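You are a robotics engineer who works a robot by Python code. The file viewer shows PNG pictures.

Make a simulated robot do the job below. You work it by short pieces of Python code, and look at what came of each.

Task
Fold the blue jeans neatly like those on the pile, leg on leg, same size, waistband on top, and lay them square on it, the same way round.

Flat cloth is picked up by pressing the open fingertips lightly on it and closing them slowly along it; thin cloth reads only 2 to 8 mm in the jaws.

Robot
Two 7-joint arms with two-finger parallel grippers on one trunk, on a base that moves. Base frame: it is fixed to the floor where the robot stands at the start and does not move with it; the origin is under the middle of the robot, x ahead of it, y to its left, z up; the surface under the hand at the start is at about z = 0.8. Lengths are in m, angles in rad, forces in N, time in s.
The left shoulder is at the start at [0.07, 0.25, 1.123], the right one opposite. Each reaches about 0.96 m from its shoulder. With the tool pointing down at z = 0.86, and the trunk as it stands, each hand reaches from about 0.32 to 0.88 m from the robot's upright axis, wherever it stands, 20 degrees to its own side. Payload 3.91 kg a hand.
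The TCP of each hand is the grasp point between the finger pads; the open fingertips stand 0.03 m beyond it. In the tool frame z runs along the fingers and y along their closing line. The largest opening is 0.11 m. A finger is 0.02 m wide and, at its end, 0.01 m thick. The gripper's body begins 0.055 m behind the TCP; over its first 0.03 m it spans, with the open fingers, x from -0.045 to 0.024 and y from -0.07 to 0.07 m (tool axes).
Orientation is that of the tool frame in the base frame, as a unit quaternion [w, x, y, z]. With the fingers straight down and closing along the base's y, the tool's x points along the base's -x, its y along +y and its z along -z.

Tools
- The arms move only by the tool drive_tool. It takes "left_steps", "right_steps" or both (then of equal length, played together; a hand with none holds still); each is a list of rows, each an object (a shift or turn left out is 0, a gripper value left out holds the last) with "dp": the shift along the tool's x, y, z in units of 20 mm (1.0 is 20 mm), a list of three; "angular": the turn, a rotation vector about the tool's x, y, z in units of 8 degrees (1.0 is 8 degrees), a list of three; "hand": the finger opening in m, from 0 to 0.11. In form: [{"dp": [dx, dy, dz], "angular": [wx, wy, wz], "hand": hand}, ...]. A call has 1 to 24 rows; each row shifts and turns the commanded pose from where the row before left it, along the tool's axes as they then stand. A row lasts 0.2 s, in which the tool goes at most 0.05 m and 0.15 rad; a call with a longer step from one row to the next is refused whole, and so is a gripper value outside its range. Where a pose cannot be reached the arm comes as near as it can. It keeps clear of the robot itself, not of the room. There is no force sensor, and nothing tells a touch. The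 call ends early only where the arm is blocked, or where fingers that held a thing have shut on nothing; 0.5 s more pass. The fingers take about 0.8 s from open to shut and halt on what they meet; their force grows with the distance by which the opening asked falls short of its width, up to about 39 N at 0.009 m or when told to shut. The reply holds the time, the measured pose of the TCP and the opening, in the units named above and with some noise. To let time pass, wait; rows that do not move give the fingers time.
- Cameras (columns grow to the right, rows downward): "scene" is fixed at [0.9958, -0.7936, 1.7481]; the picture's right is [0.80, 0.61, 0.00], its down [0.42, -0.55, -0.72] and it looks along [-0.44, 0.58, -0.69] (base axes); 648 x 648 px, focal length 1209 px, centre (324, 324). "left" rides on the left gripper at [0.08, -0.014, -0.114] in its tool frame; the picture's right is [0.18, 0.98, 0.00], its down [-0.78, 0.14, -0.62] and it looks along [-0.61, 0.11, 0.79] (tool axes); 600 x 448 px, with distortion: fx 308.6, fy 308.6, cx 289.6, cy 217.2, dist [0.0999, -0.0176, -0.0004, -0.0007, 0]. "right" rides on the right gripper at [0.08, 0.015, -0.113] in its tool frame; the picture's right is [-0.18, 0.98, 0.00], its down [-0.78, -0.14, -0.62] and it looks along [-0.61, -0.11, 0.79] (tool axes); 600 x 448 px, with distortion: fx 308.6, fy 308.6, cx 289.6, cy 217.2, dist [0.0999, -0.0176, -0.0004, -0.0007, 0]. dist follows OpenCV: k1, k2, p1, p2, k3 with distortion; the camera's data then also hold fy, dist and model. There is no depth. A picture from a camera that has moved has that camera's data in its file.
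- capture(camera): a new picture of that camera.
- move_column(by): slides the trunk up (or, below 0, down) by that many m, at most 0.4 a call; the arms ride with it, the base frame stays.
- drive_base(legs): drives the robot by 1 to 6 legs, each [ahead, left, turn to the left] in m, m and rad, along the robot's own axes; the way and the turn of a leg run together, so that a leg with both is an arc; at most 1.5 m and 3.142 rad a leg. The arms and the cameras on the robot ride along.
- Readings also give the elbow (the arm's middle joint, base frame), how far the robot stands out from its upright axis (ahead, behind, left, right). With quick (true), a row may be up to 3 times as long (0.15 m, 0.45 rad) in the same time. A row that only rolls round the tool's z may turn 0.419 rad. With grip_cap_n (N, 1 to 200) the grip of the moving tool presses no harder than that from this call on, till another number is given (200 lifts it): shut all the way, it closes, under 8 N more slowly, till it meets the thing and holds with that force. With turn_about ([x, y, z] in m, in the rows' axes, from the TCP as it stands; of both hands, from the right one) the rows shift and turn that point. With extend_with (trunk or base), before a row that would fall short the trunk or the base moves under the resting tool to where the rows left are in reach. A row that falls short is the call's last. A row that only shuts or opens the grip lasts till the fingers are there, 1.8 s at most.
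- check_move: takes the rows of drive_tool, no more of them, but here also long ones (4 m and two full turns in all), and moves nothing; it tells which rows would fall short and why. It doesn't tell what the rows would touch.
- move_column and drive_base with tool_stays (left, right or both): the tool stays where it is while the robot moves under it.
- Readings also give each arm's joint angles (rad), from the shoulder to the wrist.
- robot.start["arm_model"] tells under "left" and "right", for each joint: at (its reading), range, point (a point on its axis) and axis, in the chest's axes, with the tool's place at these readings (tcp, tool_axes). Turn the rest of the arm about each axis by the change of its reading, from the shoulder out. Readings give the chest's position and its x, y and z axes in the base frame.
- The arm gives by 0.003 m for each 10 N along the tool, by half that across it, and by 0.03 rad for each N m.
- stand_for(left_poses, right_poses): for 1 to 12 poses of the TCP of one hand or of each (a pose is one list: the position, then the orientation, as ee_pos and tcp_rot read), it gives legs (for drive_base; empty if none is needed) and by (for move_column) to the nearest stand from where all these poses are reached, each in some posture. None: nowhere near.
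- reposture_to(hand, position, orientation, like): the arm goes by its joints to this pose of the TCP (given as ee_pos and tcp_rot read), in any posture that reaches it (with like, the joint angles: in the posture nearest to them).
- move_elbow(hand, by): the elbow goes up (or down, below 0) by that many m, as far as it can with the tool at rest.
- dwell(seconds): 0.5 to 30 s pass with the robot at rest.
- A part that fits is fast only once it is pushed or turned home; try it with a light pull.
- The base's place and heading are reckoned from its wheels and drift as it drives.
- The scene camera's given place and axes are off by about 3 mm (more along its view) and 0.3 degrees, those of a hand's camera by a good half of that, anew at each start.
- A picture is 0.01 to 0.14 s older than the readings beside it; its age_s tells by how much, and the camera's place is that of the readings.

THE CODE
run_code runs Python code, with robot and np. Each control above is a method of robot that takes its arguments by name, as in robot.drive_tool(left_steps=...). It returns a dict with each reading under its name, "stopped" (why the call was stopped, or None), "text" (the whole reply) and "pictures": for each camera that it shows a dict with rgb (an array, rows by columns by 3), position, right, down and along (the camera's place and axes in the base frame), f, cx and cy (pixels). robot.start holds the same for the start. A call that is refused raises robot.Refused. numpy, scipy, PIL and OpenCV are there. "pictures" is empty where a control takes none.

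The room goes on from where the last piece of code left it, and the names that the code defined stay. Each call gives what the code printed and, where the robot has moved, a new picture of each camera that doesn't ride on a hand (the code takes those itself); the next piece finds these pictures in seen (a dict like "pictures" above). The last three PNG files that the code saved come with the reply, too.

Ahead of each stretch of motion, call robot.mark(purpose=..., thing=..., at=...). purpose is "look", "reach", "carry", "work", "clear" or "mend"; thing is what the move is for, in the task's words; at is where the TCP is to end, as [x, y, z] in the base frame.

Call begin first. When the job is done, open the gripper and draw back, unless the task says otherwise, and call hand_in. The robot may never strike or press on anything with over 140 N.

Request:
begin()

```text
The code runs in /workdir/runs/start0.
clock: 0.0
left_ee_pos: [0.5262, 0.1609, 1.0638]
left_tcp_rot: [0.0, 0.002, 1.0, -0.002]
left_opening: 0.11
left_joint angles: [1.834, 0.717, -1.543, 1.906, 1.824, -1.689, 1.204]
left_elbow: [0.3731, 0.498, 1.2051]
right_ee_pos: [0.4458, -0.3651, 1.1136]
right_tcp_rot: [-0.001, -0.001, 1.0, 0.003]
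right_opening: 0.11
right_joint angles: [2.473, 1.203, -2.098, 2.065, -1.152, 1.716, -2.332]
right_elbow: [0.177, -0.6168, 1.243]
trunk travel left (down, up): [-0.558, 0.382]
robot x, y, heading: [-0.0001, -0.0032, 0.005]
stands out: [0.58, 0.29, 0.57, 0.7]
chest position: [0.0035, -0.001, 1.1226]
chest axes: [[1.0, 0.0, -0.0033], [0.0, 1.0, 0.0007], [0.0033, -0.0007, 1.0]]
at 0 s; pictures: scene
```

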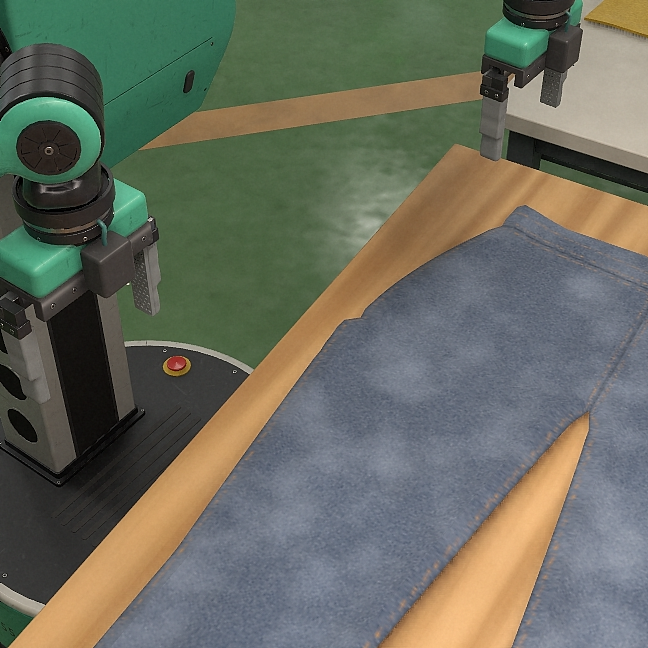

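```python
from PIL import Image
import json
print(robot.start.keys())
print(robot.start['text'] if 'text' in robot.start else '')
print(robot.start['arm_model'])
def save(p,name,scale=1):
    im=Image.fromarray(np.asarray(p['rgb']).astype(np.uint8))
    if scale!=1: im=im.resize((int(im.width*scale),int(im.height*scale)),Image.LANCZOS)
    im.save(name)
L0=robot.capture(camera='left');R0=robot.capture(camera='right')
print(L0.keys())
L0=L0['pictures']['left'];R0=R0['pictures']['right']
S0=robot.start['pictures']['scene']
for p in (L0,R0,S0): print({k:v for k,v in p.items() if k!='rgb'})
save(L0,'L0.png',2);save(R0,'R0.png',2)
```

```text
dict_keys(['stopped', 'text', 'clock', 'left_ee_pos', 'left_tcp_rot', 'left_opening', 'left_joint angles', 'left_elbow', 'right_ee_pos', 'right_tcp_rot', 'right_opening', 'right_joint angles', 'right_elbow', 'trunk travel left (down, up)', 'robot x, y, heading', 'stands out', 'chest position', 'chest axes', 'pictures', 'arm_model'])
clock: 0.0
left_ee_pos: [0.5262, 0.1609, 1.0638]
left_tcp_rot: [0.0, 0.002, 1.0, -0.002]
left_opening: 0.11
left_joint angles: [1.834, 0.717, -1.543, 1.906, 1.824, -1.689, 1.204]
left_elbow: [0.3731, 0.498, 1.2051]
right_ee_pos: [0.4458, -0.3651, 1.1136]
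right_tcp_rot: [-0.001, -0.001, 1.0, 0.003]
right_opening: 0.11
right_joint angles: [2.473, 1.203, -2.098, 2.065, -1.152, 1.716, -2.332]
right_elbow: [0.177, -0.6168, 1.243]
trunk travel left (down, up): [-0.558, 0.382]
robot x, y, heading: [-0.0001, -0.0032, 0.005]
stands out: [0.58, 0.29, 0.57, 0.7]
chest position: [0.0035, -0.001, 1.1226]
chest axes: [[1.0, 0.0, -0.0033], [0.0, 1.0, 0.0007], [0.0033, -0.0007, 1.0]]
{'left': {'at': [1.83364, 0.71785, -1.54217, 1.90642, 1.82369, -1.68896, 1.20393], 'range': [[-1.15192, 2.96706], [-0.40143, 2.56563], [-2.56563, 2.56563], [0.03491, 2.51327], [-2.86234, 2.86234], [-2.00713, 2.00713], [-3.00197, 3.00197]], 'point': [[0.0663, 0.1752, 0.0004], [0.0663, 0.2508, 0.0004], [0.1535, 0.3297, 0.0241], [0.3695, 0.4989, 0.0835], [0.4291, 0.3965, 0.1033], [0.5178, 0.1632, 0.1347], [0.5181, 0.1629, 0.0797]], 'axis': [[0.0, -1.0, 0.0007], [-0.2631, 0.0007, 0.9648], [-0.7267, -0.6579, -0.1977], [0.2812, -0.0222, -0.9594], [-0.3525, 0.9275, -0.1248], [-0.9345, -0.3558, -0.0048], [-0.007, 0.0048, 1.0]], 'slides': [False, False, False, False, False, False, False], 'tcp': [0.5191, 0.1623, -0.0553], 'tool_axes': [[-1.0, 0.003, -0.007], [0.0031, 1.0, -0.0047], [0.007, -0.0048, -1.0]]}, 'right': {'at': [2.47296, 1.20183, -2.09771, 2.0649, -1.15157, 1.71548, -2.33193], 'range': [[-1.15192, 2.96706], [-0.40143, 2.56563], [-2.56563, 2.56563], [0.03491, 2.51327], [-2.86234, 2.86234], [-2.00713, 2.00713], [-3.00197, 3.00197]], 'point': [[0.0663, -0.1736, 0.0007], [0.0663, -0.2492, 0.0007], [0.093, -0.3611, 0.0349], [0.1732, -0.616, 0.121], [0.2662, -0.5446, 0.1468], [0.4375, -0.3642, 0.1845], [0.4378, -0.364, 0.1295]], 'axis': [[0.0, -1.0, 0.0007], [0.7867, -0.0004, -0.6173], [0.2227, -0.9325, 0.2844], [-0.3905, 0.182, 0.9024], [0.6808, 0.7169, 0.15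], [-0.7249, 0.6888, -0.0015], [0.0052, 0.0033, -1.0]], 'slides': [False, False, False, False, False, False, False], 'tcp': [0.4385, -0.3636, -0.0055], 'tool_axes': [[-1.0, -0.0013, -0.0052], [-0.0014, 1.0, 0.0033], [0.0052, 0.0033, -1.0]]}}
dict_keys(['stopped', 'text', 'taken', 'pictures'])
{'position': array([0.4462, 0.1467, 1.1774]), 'right': array([-0.1765,  0.9843, -0.0042]), 'down': array([0.776 , 0.1418, 0.6146]), 'along': array([ 0.6055,  0.1052, -0.7888]), 'f': 308.6, 'cx': 289.6, 'cy': 217.2, 'fy': 308.6, 'dist': array([ 0.0999, -0.0176, -0.0004, -0.0007,  0.    ]), 'model': 'radial', 'age_s': 0.091}
{'position': array([ 0.3662, -0.3519,  1.2275]), 'right': array([0.1757, 0.9844, 0.0033]), 'down': array([ 0.7774, -0.1408,  0.6131]), 'along': array([ 0.6041, -0.1051, -0.79  ]), 'f': 308.6, 'cx': 289.6, 'cy': 217.2, 'fy': 308.6, 'dist': array([ 0.0999, -0.0176, -0.0004, -0.0007,  0.    ]), 'model': 'radial', 'age_s': 0.064}
{'position': array([ 0.9958, -0.7936,  1.7481]), 'right': array([0.7959, 0.6054, 0.    ]), 'down': array([ 0.4177, -0.5491, -0.7239]), 'along': array([-0.4382,  0.5762, -0.6899]), 'f': 1209.2, 'cx': 324.0, 'cy': 324.0, 'age_s': 0.068}
at 0 s; pictures: L0.png, R0.png
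```

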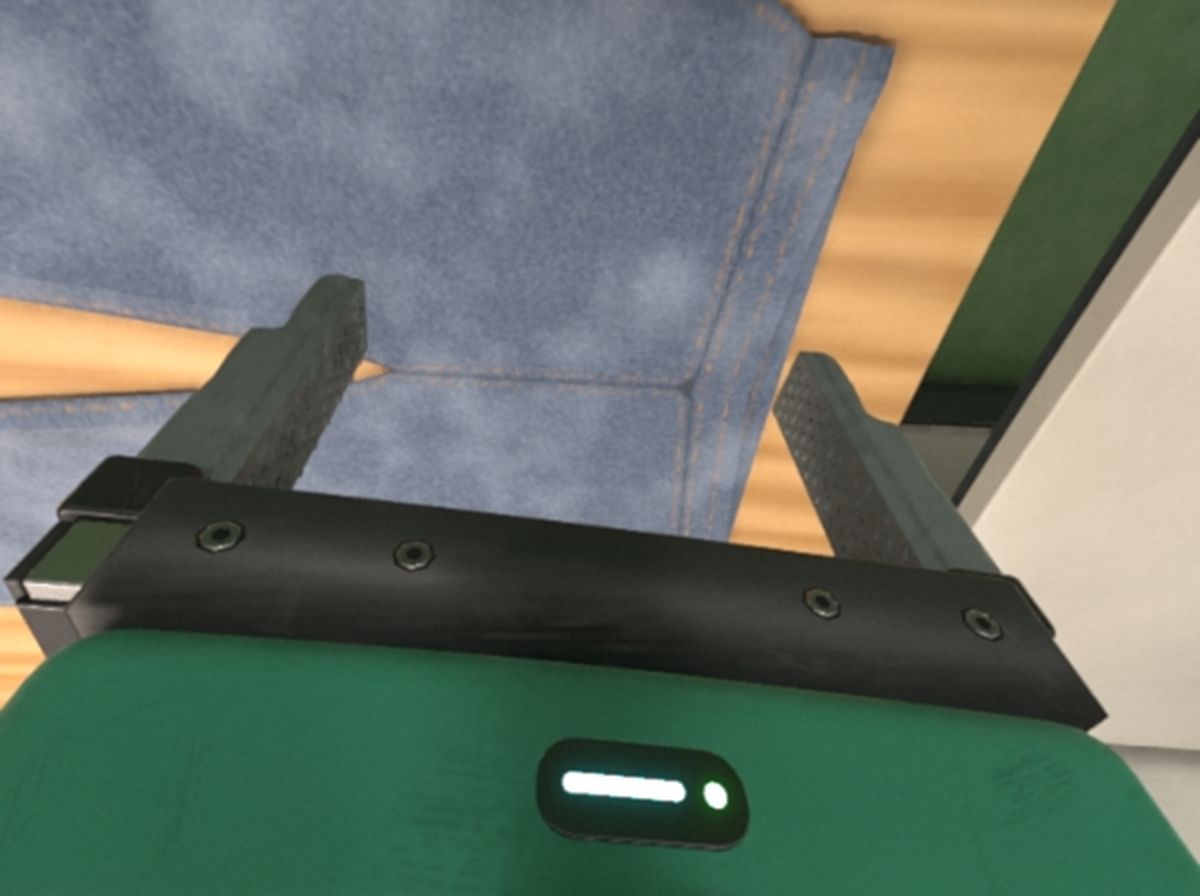

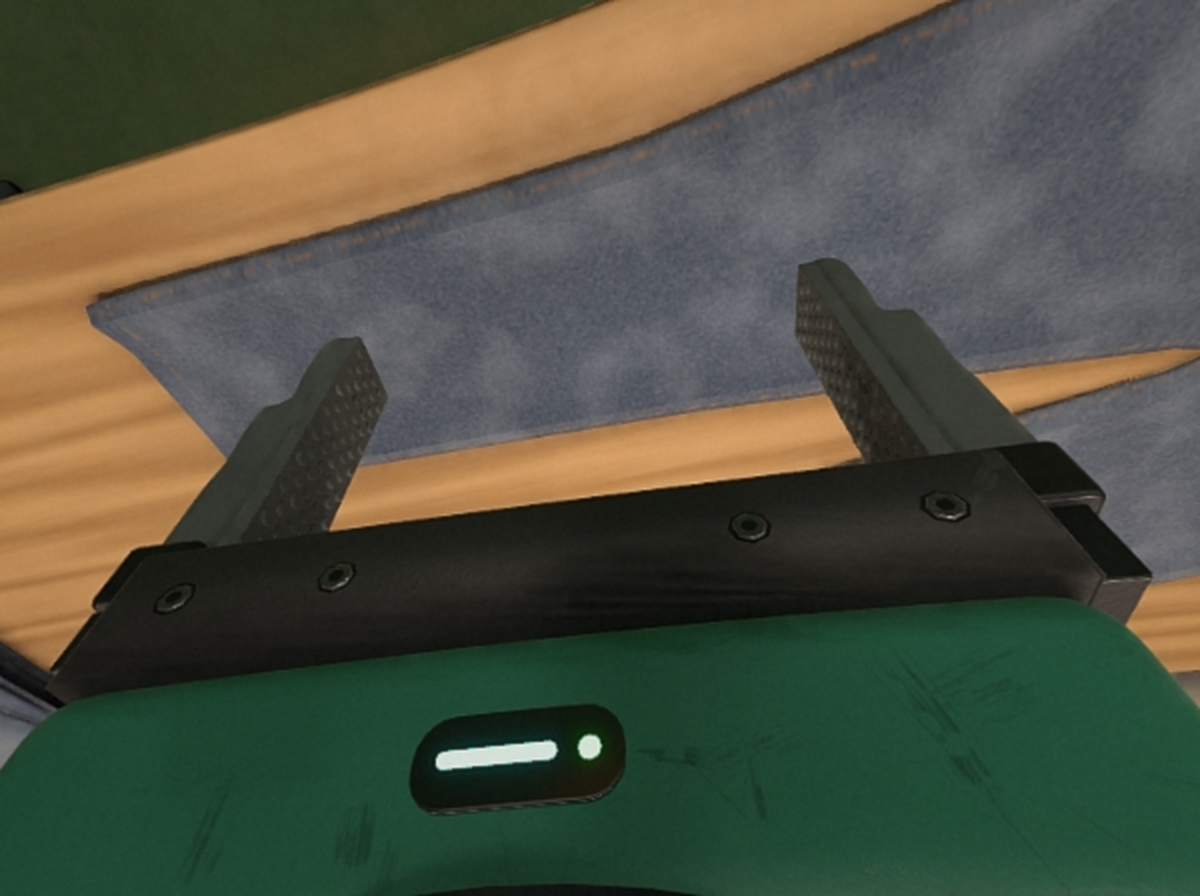

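```python
import cv2
from PIL import ImageDraw
from scipy.spatial.transform import Rotation as Rot, Slerp
def proj(p,P):
    P=np.asarray(P,float); d=P-p['position']
    X=d@p['right'];Y=d@p['down'];Z=d@p['along']
    x=X/Z;y=Y/Z
    if 'dist' in p:
        k1,k2,p1,p2,k3=p['dist'];r2=x*x+y*y
        f=1+k1*r2+k2*r2**2+k3*r2**3
        x,y=x*f+2*p1*x*y+p2*(r2+2*x*x), y*f+p1*(r2+2*y*y)+2*p2*x*y
        Z=np.where(r2>2.5,-1,Z)
    return np.stack([p['cx']+p['f']*x,p['cy']+p.get('fy',p['f'])*y,Z],-1)
def ray(p,u,v):
    if 'dist' in p:
        K=np.array([[p['f'],0,p['cx']],[0,p['fy'],p['cy']],[0,0,1]])
        x,y=cv2.undistortPointsIter(np.array([[[u,v]]],float),K,np.array(p['dist']),None,None,(3,100,1e-9))[0,0]
    else: x=(u-p['cx'])/p['f'];y=(v-p['cy'])/p['f']
    d=p['along']+x*p['right']+y*p['down'];return d/np.linalg.norm(d)
def hit(p,u,v,z=0.8):
    d=ray(p,u,v);return p['position']+d*(z-p['position'][2])/d[2]
def tri(obs):
    A=np.zeros((3,3));b=np.zeros(3)
    for p,u,v in obs:
        d=ray(p,u,v);M=np.eye(3)-np.outer(d,d);A+=M;b+=M@p['position']
    X=np.linalg.solve(A,b)
    return X,[np.linalg.norm(np.cross(X-p['position'],ray(p,u,v))) for p,u,v in obs]
def ortho(p,xr=(0.2,1.3),yr=(-1.3,0.5),z=0.8,res=0.0015,grid=0.1,name=None):
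    xs=np.arange(xr[1],xr[0],-res);ys=np.arange(yr[1],yr[0],-res)
    X,Y=np.meshgrid(xs,ys,indexing='ij')
    uv=proj(p,np.stack([X,Y,np.full_like(X,z)],-1))
    u=uv[...,0].astype(np.float32);v=uv[...,1].astype(np.float32);u[uv[...,2]<=0]=-10
    im=Image.fromarray(cv2.remap(np.asarray(p['rgb']).astype(np.uint8),u,v,cv2.INTER_CUBIC))
    if grid:
        d=ImageDraw.Draw(im,'RGBA')
        for x in np.arange(np.ceil(xr[0]/grid)*grid,xr[1],grid):
            r=(xr[1]-x)/res;d.line([(0,r),(im.width,r)],fill=(255,255,0,70));d.text((2,r),'%.2f'%x,fill=(255,255,0))
        for y in np.arange(np.ceil(yr[0]/grid)*grid,yr[1],grid):
            c=(yr[1]-y)/res;d.line([(c,0),(c,im.height)],fill=(255,255,0,70));d.text((c+2,2),'%.2f'%y,fill=(255,255,0))
    if name: im.save(name)
    return im
ortho(S0,name='oS.png');ortho(L0,name='oL.png');ortho(R0,name='oR.png')
print(tri([(S0,590,411),(L0,391/2,371/2)]))
print(tri([(S0,525,206),(L0,893/2,45/2)]))
```

```text
(array([0.69975955, 0.05672753, 0.8060225 ]), [np.float64(0.00020442561642399027), np.float64(0.00020442561642411091)])
(array([0.46771908, 0.30765589, 0.81021639]), [np.float64(0.005263003381088178), np.float64(0.005263003381088086)])
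at 0 s; pictures: oS.png, oL.png, oR.png
```

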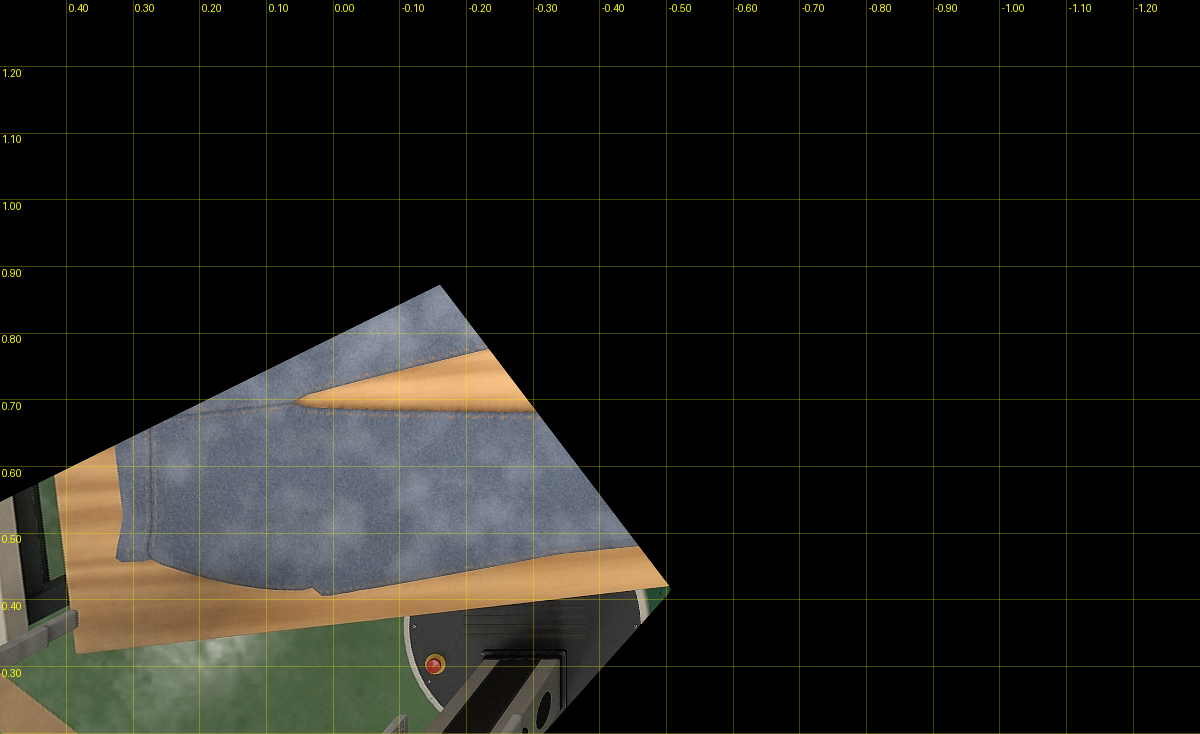

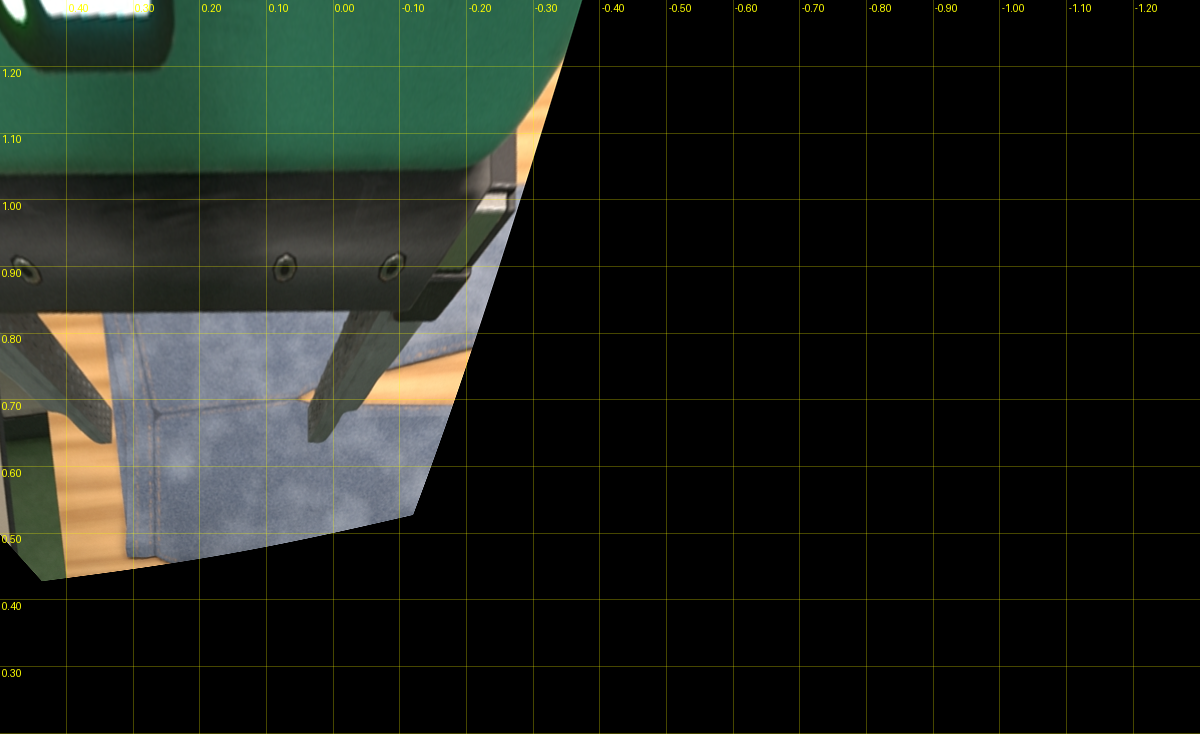

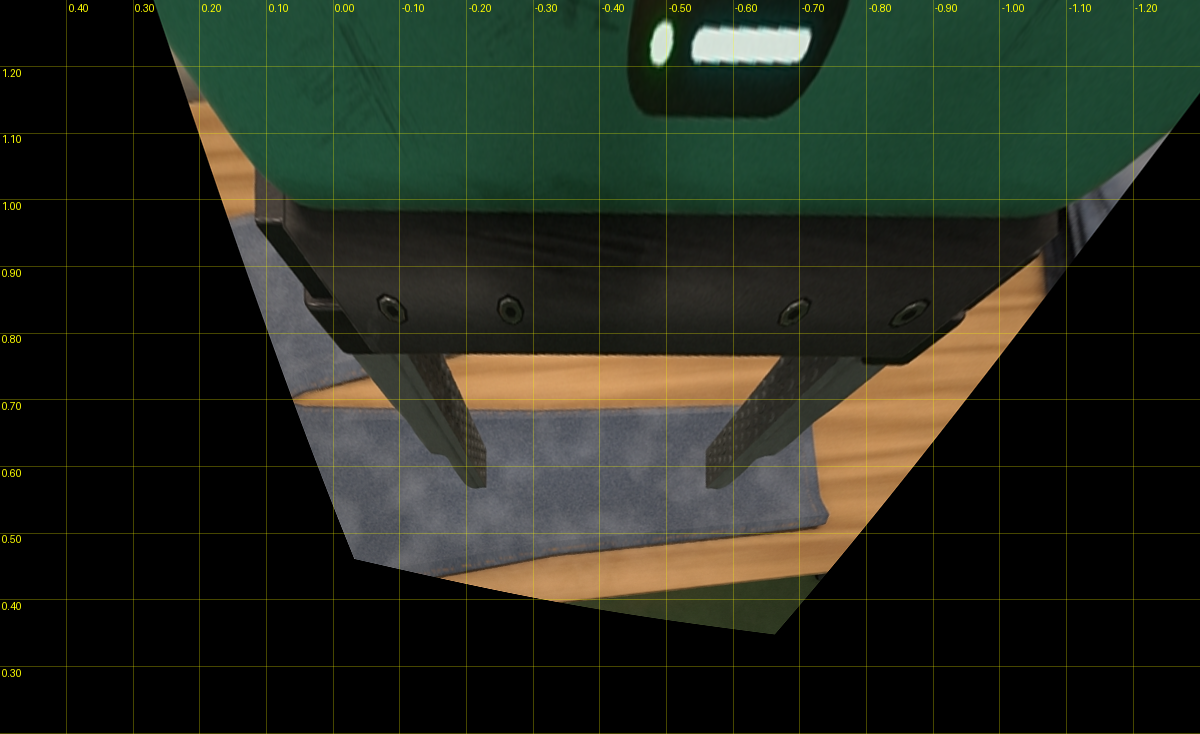

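```python
def q2R(q): return Rot.from_quat([q[1],q[2],q[3],q[0]])
def R2q(R):
    q=R.as_quat();return [q[3],q[0],q[1],q[2]]
DOWN=Rot.from_matrix(np.diag([-1.,1,-1]))
def ori(yaw=0,pitch=0,roll=0):
    # yaw about base z (deg); pitch>0: fingers lean toward the hand's 'ahead'; roll>0: fingers lean to its left
    return Rot.from_euler('z',yaw,degrees=True)*Rot.from_euler('y',-pitch,degrees=True)*Rot.from_euler('x',roll,degrees=True)*DOWN
ST=dict(robot.start)
def upd(r):
    global ST
    for k,v in r.items():
        if k not in('pictures',): ST[k]=v
    return r
def pose(h): return np.array(ST[h+'_ee_pos'],float),q2R(ST[h+'_tcp_rot'])
def rows_from(start,poses):
    p,R=start;rows=[]
    for q,S,g in poses:
        row={'dp':(R.inv().apply(np.array(q)-p)/0.02).tolist(),'angular':((R.inv()*S).as_rotvec()/np.radians(8)).tolist()}
        if g is not None: row['hand']=float(g)
        rows.append(row);p,R=np.array(q,float),S
    return rows
def line(a,b,n,g=None,ease=True):
    sl=Slerp([0,1],Rot.concatenate([a[1],b[1]]));out=[]
    for i in range(1,n+1):
        t=i/n
        if ease: t=0.6*t+0.4*(0.5-0.5*np.cos(np.pi*t))
        out.append((np.array(a[0])*(1-t)+np.array(b[0])*t,sl(min(t,1)),g))
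    return out
def nrows(a,b,v=0.04,w=0.115):
    return int(max(1,np.ceil(np.linalg.norm(np.array(a[0])-b[0])/v),np.ceil((a[1].inv()*b[1]).magnitude()/w)))
def show(r):
    print('stopped:',r['stopped'])
    for k in ['clock','left_ee_pos','left_tcp_rot','left_opening','right_ee_pos','right_tcp_rot','right_opening','robot x, y, heading','chest position']:
        if k in r: print(' ',k,r[k])
def cap(c): return robot.capture(camera=c)['pictures'][c]
tL=(np.array([0.60,0.12,1.22]),ori(0,14));tR=(np.array([0.56,-0.66,1.28]),ori(-38,28))
n=max(nrows(pose('left'),tL),nrows(pose('right'),tR));print(n)
rl=rows_from(pose('left'),line(pose('left'),tL,n));rr=rows_from(pose('right'),line(pose('right'),tR,n))
c=robot.check_move(left_steps=rl,right_steps=rr);print(c['text'])
```

```text
9
every row is in reach
at 0 s; pictures: scene
```

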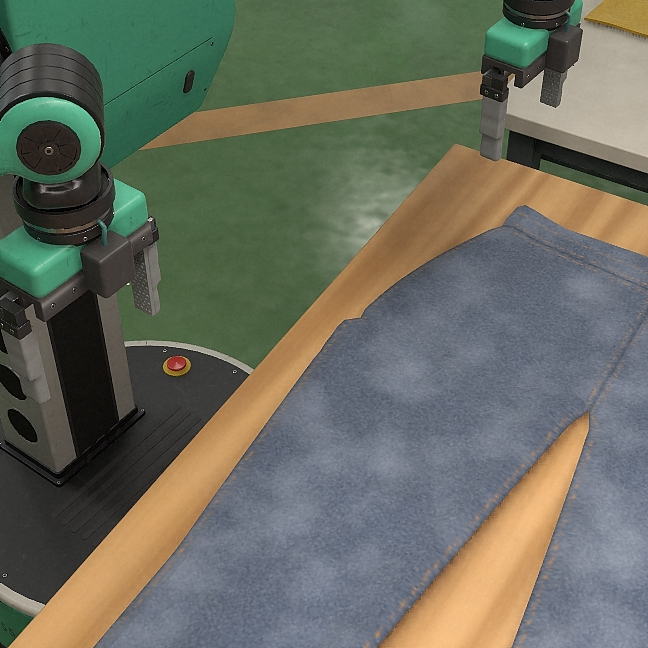

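```python
robot.mark(purpose='look',thing='the pile and the blue jeans',at=tR[0].tolist())
r=upd(robot.drive_tool(left_steps=rl,right_steps=rr));show(r)
L1=cap('left');R1=cap('right')
save(L1,'L1.png',2);save(R1,'R1.png',2)
ortho(R1,xr=(0.3,1.5),yr=(-1.8,0.0),name='oR.png')
```

```text
stopped: None
  clock 3.0
  left_ee_pos [0.5985, 0.1209, 1.2203]
  left_tcp_rot [0.12, 0.0, 0.993, 0.0]
  left_opening 0.11
  right_ee_pos [0.5587, -0.6593, 1.2814]
  right_tcp_rot [0.231, 0.314, 0.917, -0.08]
  right_opening 0.11
  robot x, y, heading [-0.0001, -0.0032, 0.005]
  chest position [0.0038, -0.0012, 1.1222]
at 3 s; pictures: scene, L1.png, R1.png, oR.png
```

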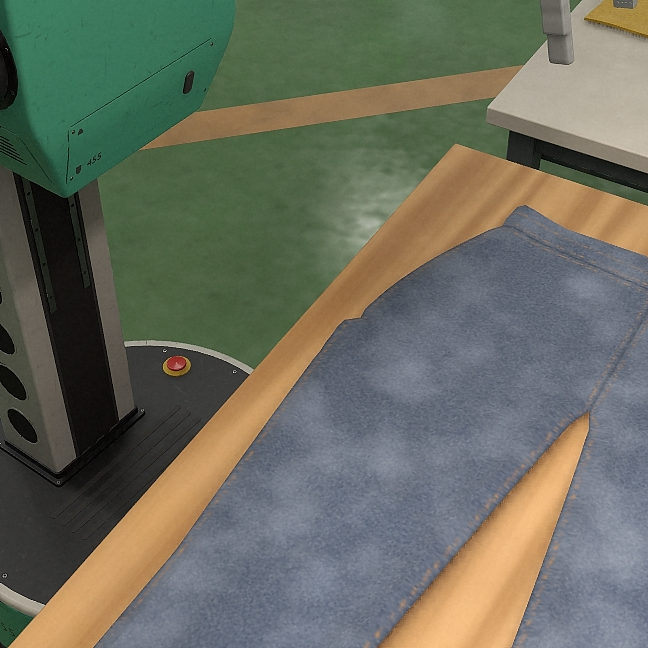

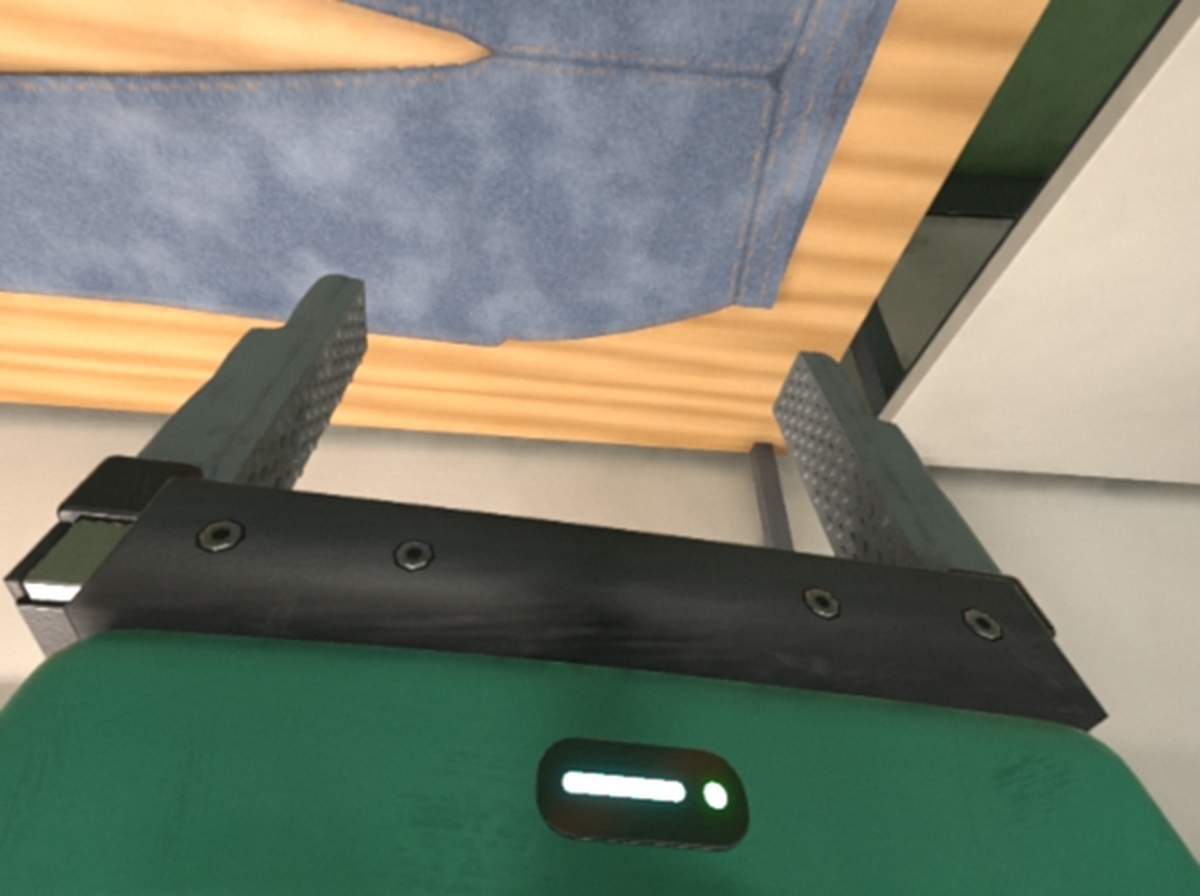

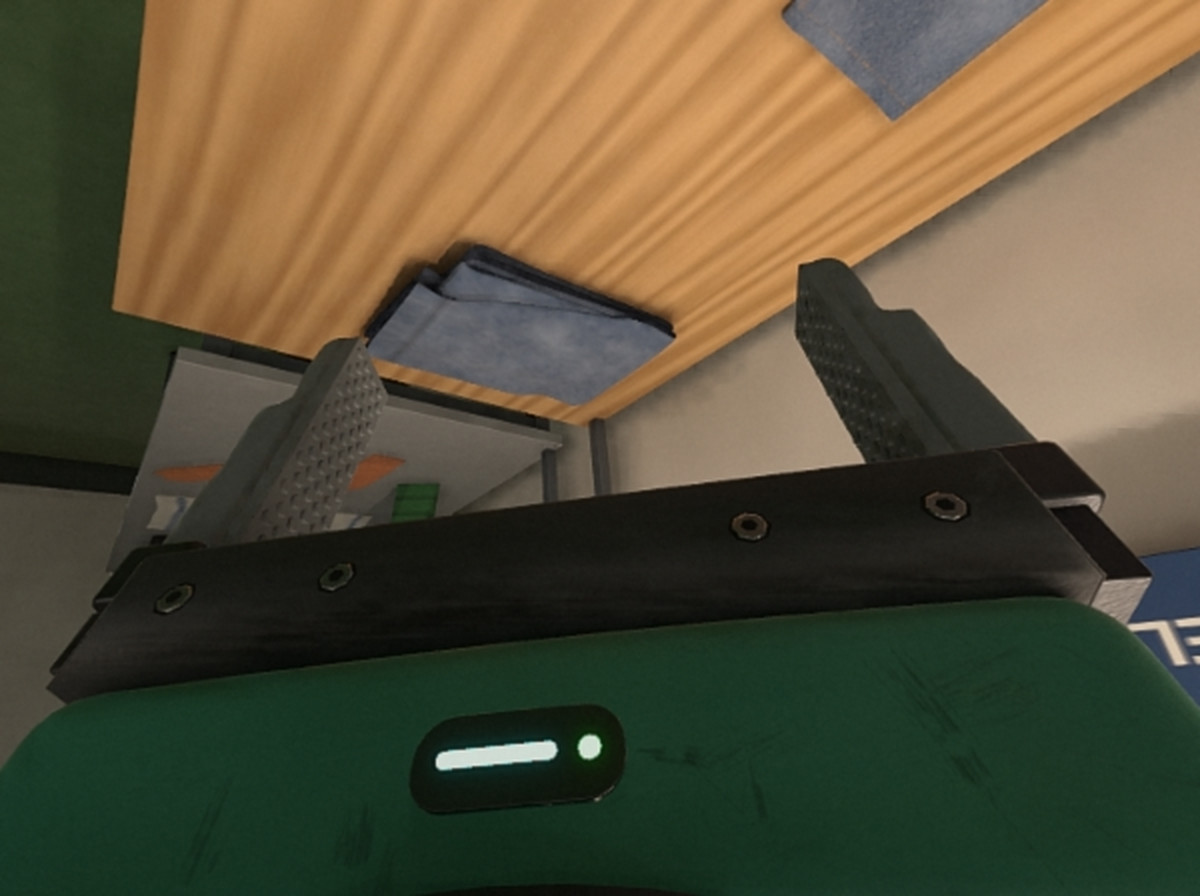

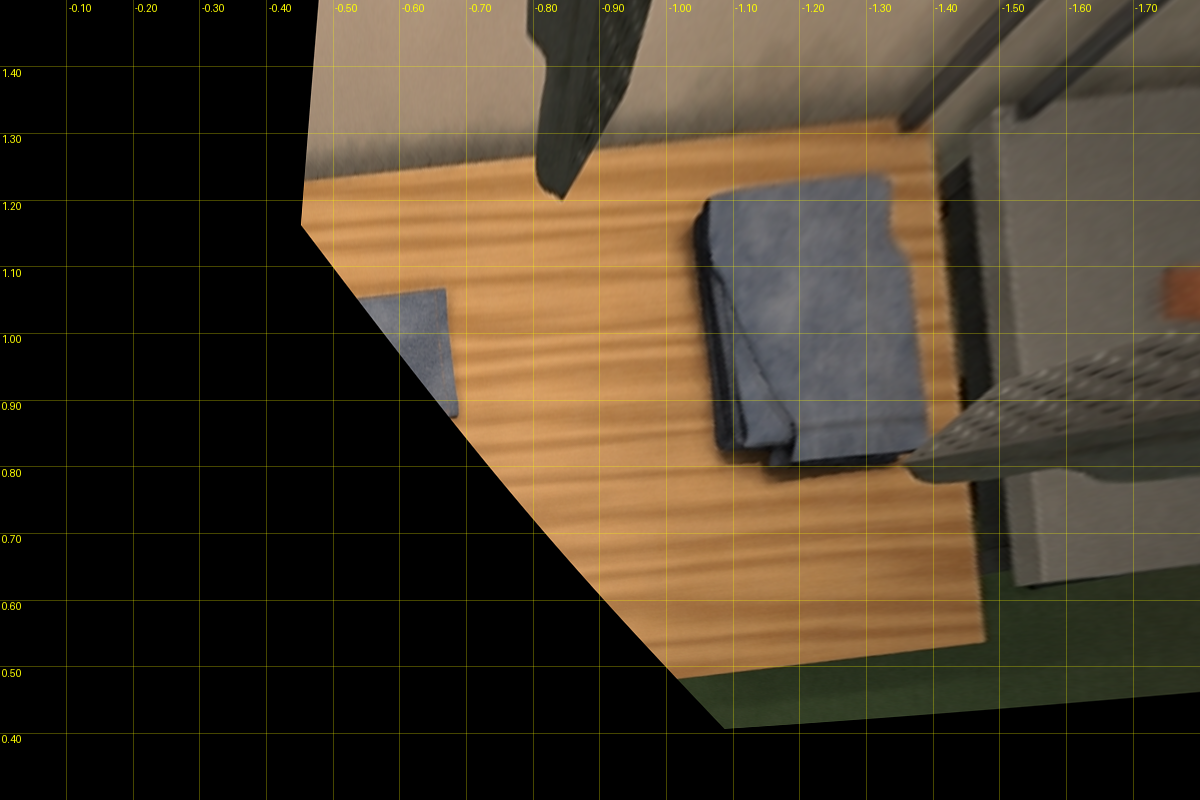

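```python
def crop(p,box,s,name,gamma=1.0,flip=False):
    a=np.asarray(p['rgb']).astype(float)/255
    im=Image.fromarray((np.clip(a**gamma,0,1)*255).astype(np.uint8)).crop(box)
    im=im.resize((im.width*s,im.height*s),Image.BICUBIC)
    if flip: im=im.rotate(180)
    im.save(name)
crop(R1,(170,105,350,215),7,'c1.png',0.6,True)
# table edges
a=hit(S0,456,144);b=hit(S0,8,647);c=hit(R1,113/2,309/2);print(a,b,c)
print(np.degrees(np.arctan2(b[0]-a[0],a[1]-b[1])),np.degrees(np.arctan2(c[0]-a[0],a[1]-c[1])))
TH=np.radians(6.55);RT=Rot.from_euler('z',TH)
def T2B(p): return RT.apply(np.asarray(p,float))
def B2T(p): return RT.inv().apply(np.asarray(p,float))
def orthoT(p,xr=(0.3,1.25),yr=(-1.6,0.45),z=0.8,res=0.0015,grid=0.1,name=None,gamma=1.0,marks=None):
    xs=np.arange(xr[1],xr[0],-res);ys=np.arange(yr[1],yr[0],-res)
    X,Y=np.meshgrid(xs,ys,indexing='ij')
    P=T2B(np.stack([X,Y,np.full_like(X,z)],-1).reshape(-1,3)).reshape(X.shape+(3,))
    uv=proj(p,P)
    u=uv[...,0].astype(np.float32);v=uv[...,1].astype(np.float32);u[uv[...,2]<=0]=-10
    src=((np.asarray(p['rgb']).astype(float)/255)**gamma*255).astype(np.uint8)
    im=Image.fromarray(cv2.remap(src,u,v,cv2.INTER_CUBIC))
    d=ImageDraw.Draw(im,'RGBA')
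    if grid:
        for x in np.arange(np.ceil(xr[0]/grid)*grid,xr[1],grid):
            r=(xr[1]-x)/res;d.line([(0,r),(im.width,r)],fill=(255,255,0,70));d.text((2,r),'%.2f'%x,fill=(255,255,0))
        for y in np.arange(np.ceil(yr[0]/grid)*grid,yr[1],grid):
            c=(yr[1]-y)/res;d.line([(c,0),(c,im.height)],fill=(255,255,0,70));d.text((c+2,2),'%.2f'%y,fill=(255,255,0))
    for m in (marks or []):
        c=(yr[1]-m[1])/res;r=(xr[1]-m[0])/res;d.ellipse([c-3,r-3,c+3,r+3],outline=(255,0,0,255))
    if name: im.save(name)
    return im
orthoT(L1,xr=(0.3,1.25),yr=(-0.9,0.45),z=0.803,res=0.0012,name='oL.png')
orthoT(R1,xr=(0.3,1.25),yr=(-1.65,-0.6),z=0.84,res=0.001,name='oR.png',gamma=0.7)
print(B2T(a),B2T(b),B2T(c))
```

```text
[0.32236369 0.3855792  0.8       ] [ 0.42194168 -0.5023691   0.8       ] [ 0.53942254 -1.47641619  0.8       ]
6.398638391555601 6.6491443274175195
[0.36424263 0.34629031 0.8       ] [ 0.36188218 -0.54722096  0.8       ] [ 0.36748643 -1.52831122  0.8       ]
at 3 s; pictures: c1.png, oL.png, oR.png
```

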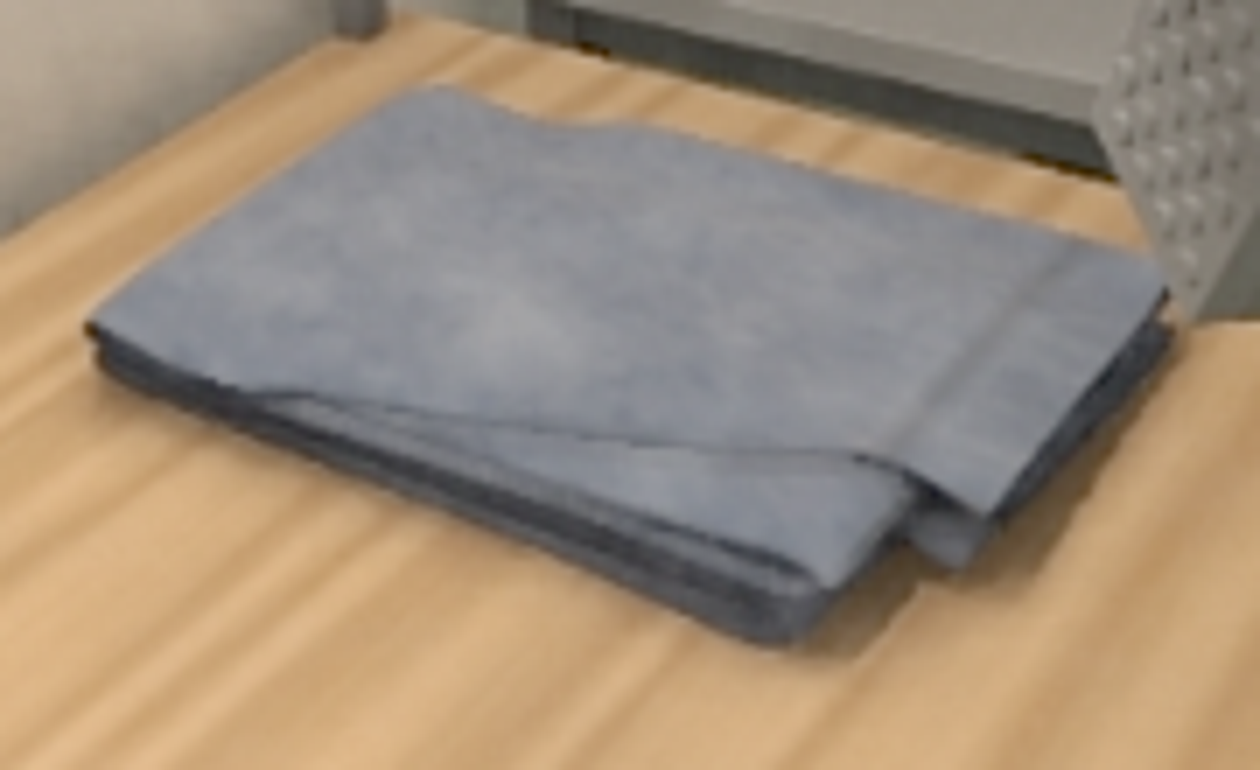

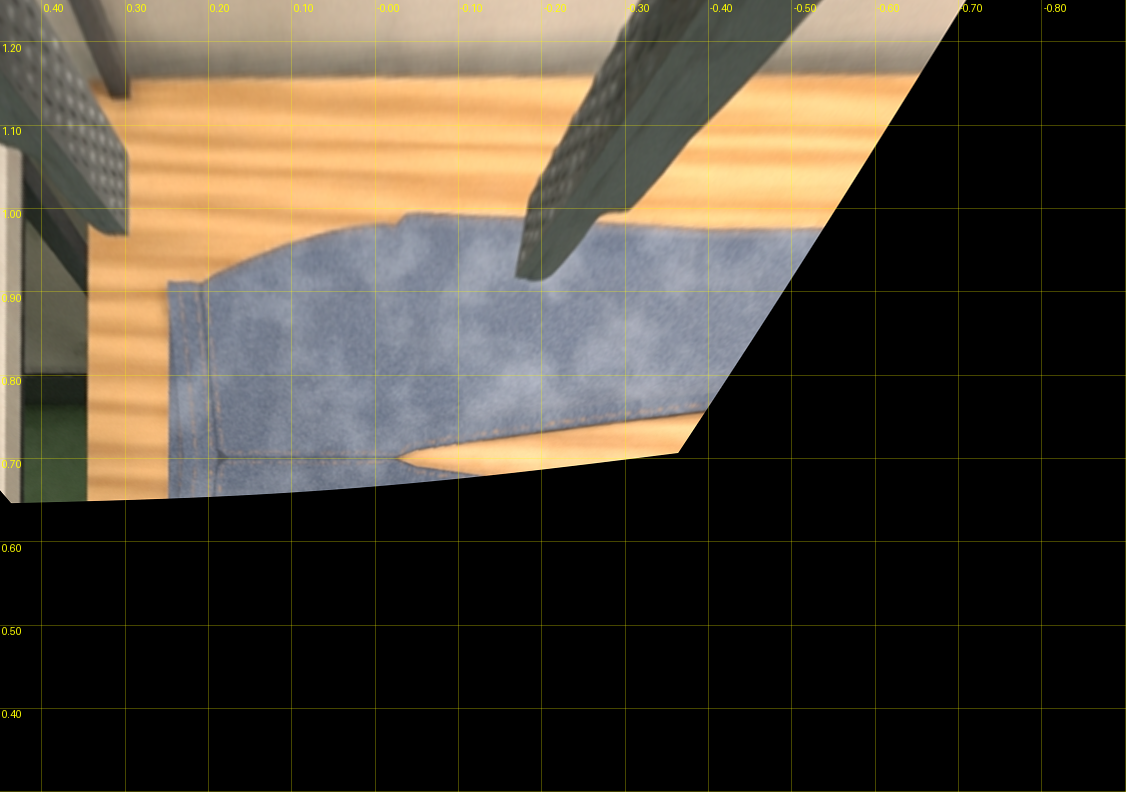

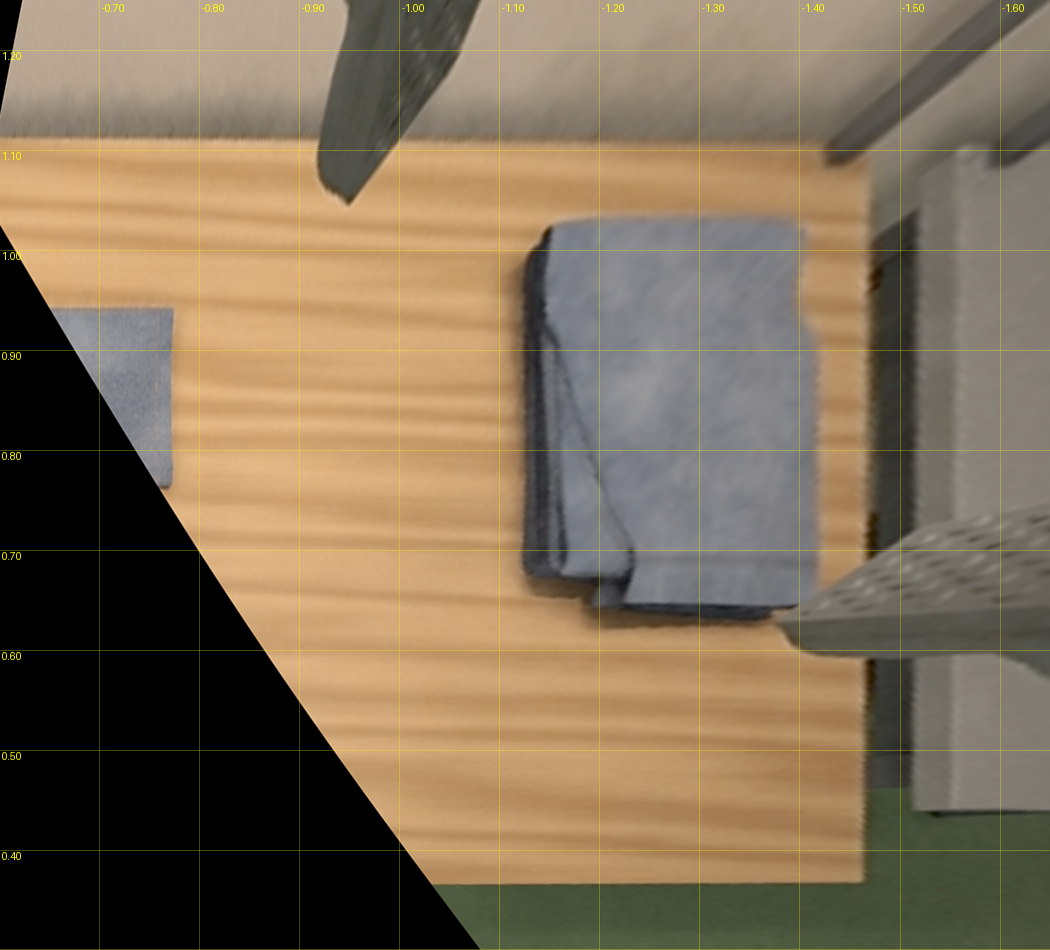

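```python
S1=seen['scene']
crop(S1,(470,180,648,320),6,'c1.png')
crop(L0,(340,0,470,110),8,'c2.png')
orthoT(S1,xr=(0.3,0.95),yr=(-0.6,0.4),z=0.803,res=0.0008,name='oS.png',grid=0.05)
from scipy.optimize import least_squares
def f(v):
    x,w,z=v
    return np.r_[proj(S1,[x,-w,z])[:2]-[70,195],proj(S1,[x,w,z])[:2]-[200,110]]
s=least_squares(f,[0.1,0.1,0.8]);print('chest',s.x,s.fun)
def f(v):
    x,w,z=v
    return np.r_[proj(S1,[x,-w,z])[:2]-[60,484],proj(S1,[x,w,z])[:2]-[144,412]]
s=least_squares(f,[0.1,0.1,0.3]);print('column foot',s.x,s.fun)
print(tri([(S0,590,411),(L0,391/2,371/2),(L1,495/2,53/2),(R0,1205/2,354/2)]))
print(tri([(L0,690/2,386/2),(L1,778/2,76/2)]))
for nm,p,uv in [('farhem_out',R1,(893/2,121/2)),('farhem_in',R1,(783/2,14/2)),('nearhem_out',R0,(88/2,305/2)),('waist far',L1,(773/2,308/2)),('waist near',L0,(893/2,45/2)),('waist near S',S1,(525,206)),('hip far',L1,(500/2,346/2)),('hip near',S1,(343,321))]:
    print(nm,B2T(hit(p,*uv,z=0.804)).round(3))
```

```text
chest [0.11883781 0.10828192 0.92006203] [ 0.52228601  0.77720583 -0.57054699 -0.84902225]
column foot [-0.05221973  0.09468102  0.26928868] [-0.03966576 -0.04638319  0.04196518  0.04907202]
(array([0.69832888, 0.05777707, 0.80627909]), [np.float64(0.0016406673302028316), np.float64(0.0012998328193772571), np.float64(0.0004805033215509267), np.float64(0.002275106392440283)])
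(array([0.67508557, 0.2663079 , 0.80371013]), [np.float64(0.0009075630136297529), np.float64(0.0009075630136297548)])
farhem_out [ 0.982 -0.784  0.804]
farhem_in [ 0.792 -0.78   0.804]
nearhem_out [ 0.426 -0.785  0.804]
waist far [0.912 0.251 0.804]
waist near [0.496 0.252 0.804]
waist near S [0.501 0.265 0.804]
hip far [ 0.993 -0.032  0.804]
hip near [ 0.409 -0.035  0.804]
at 3 s; pictures: c1.png, c2.png, oS.png
```

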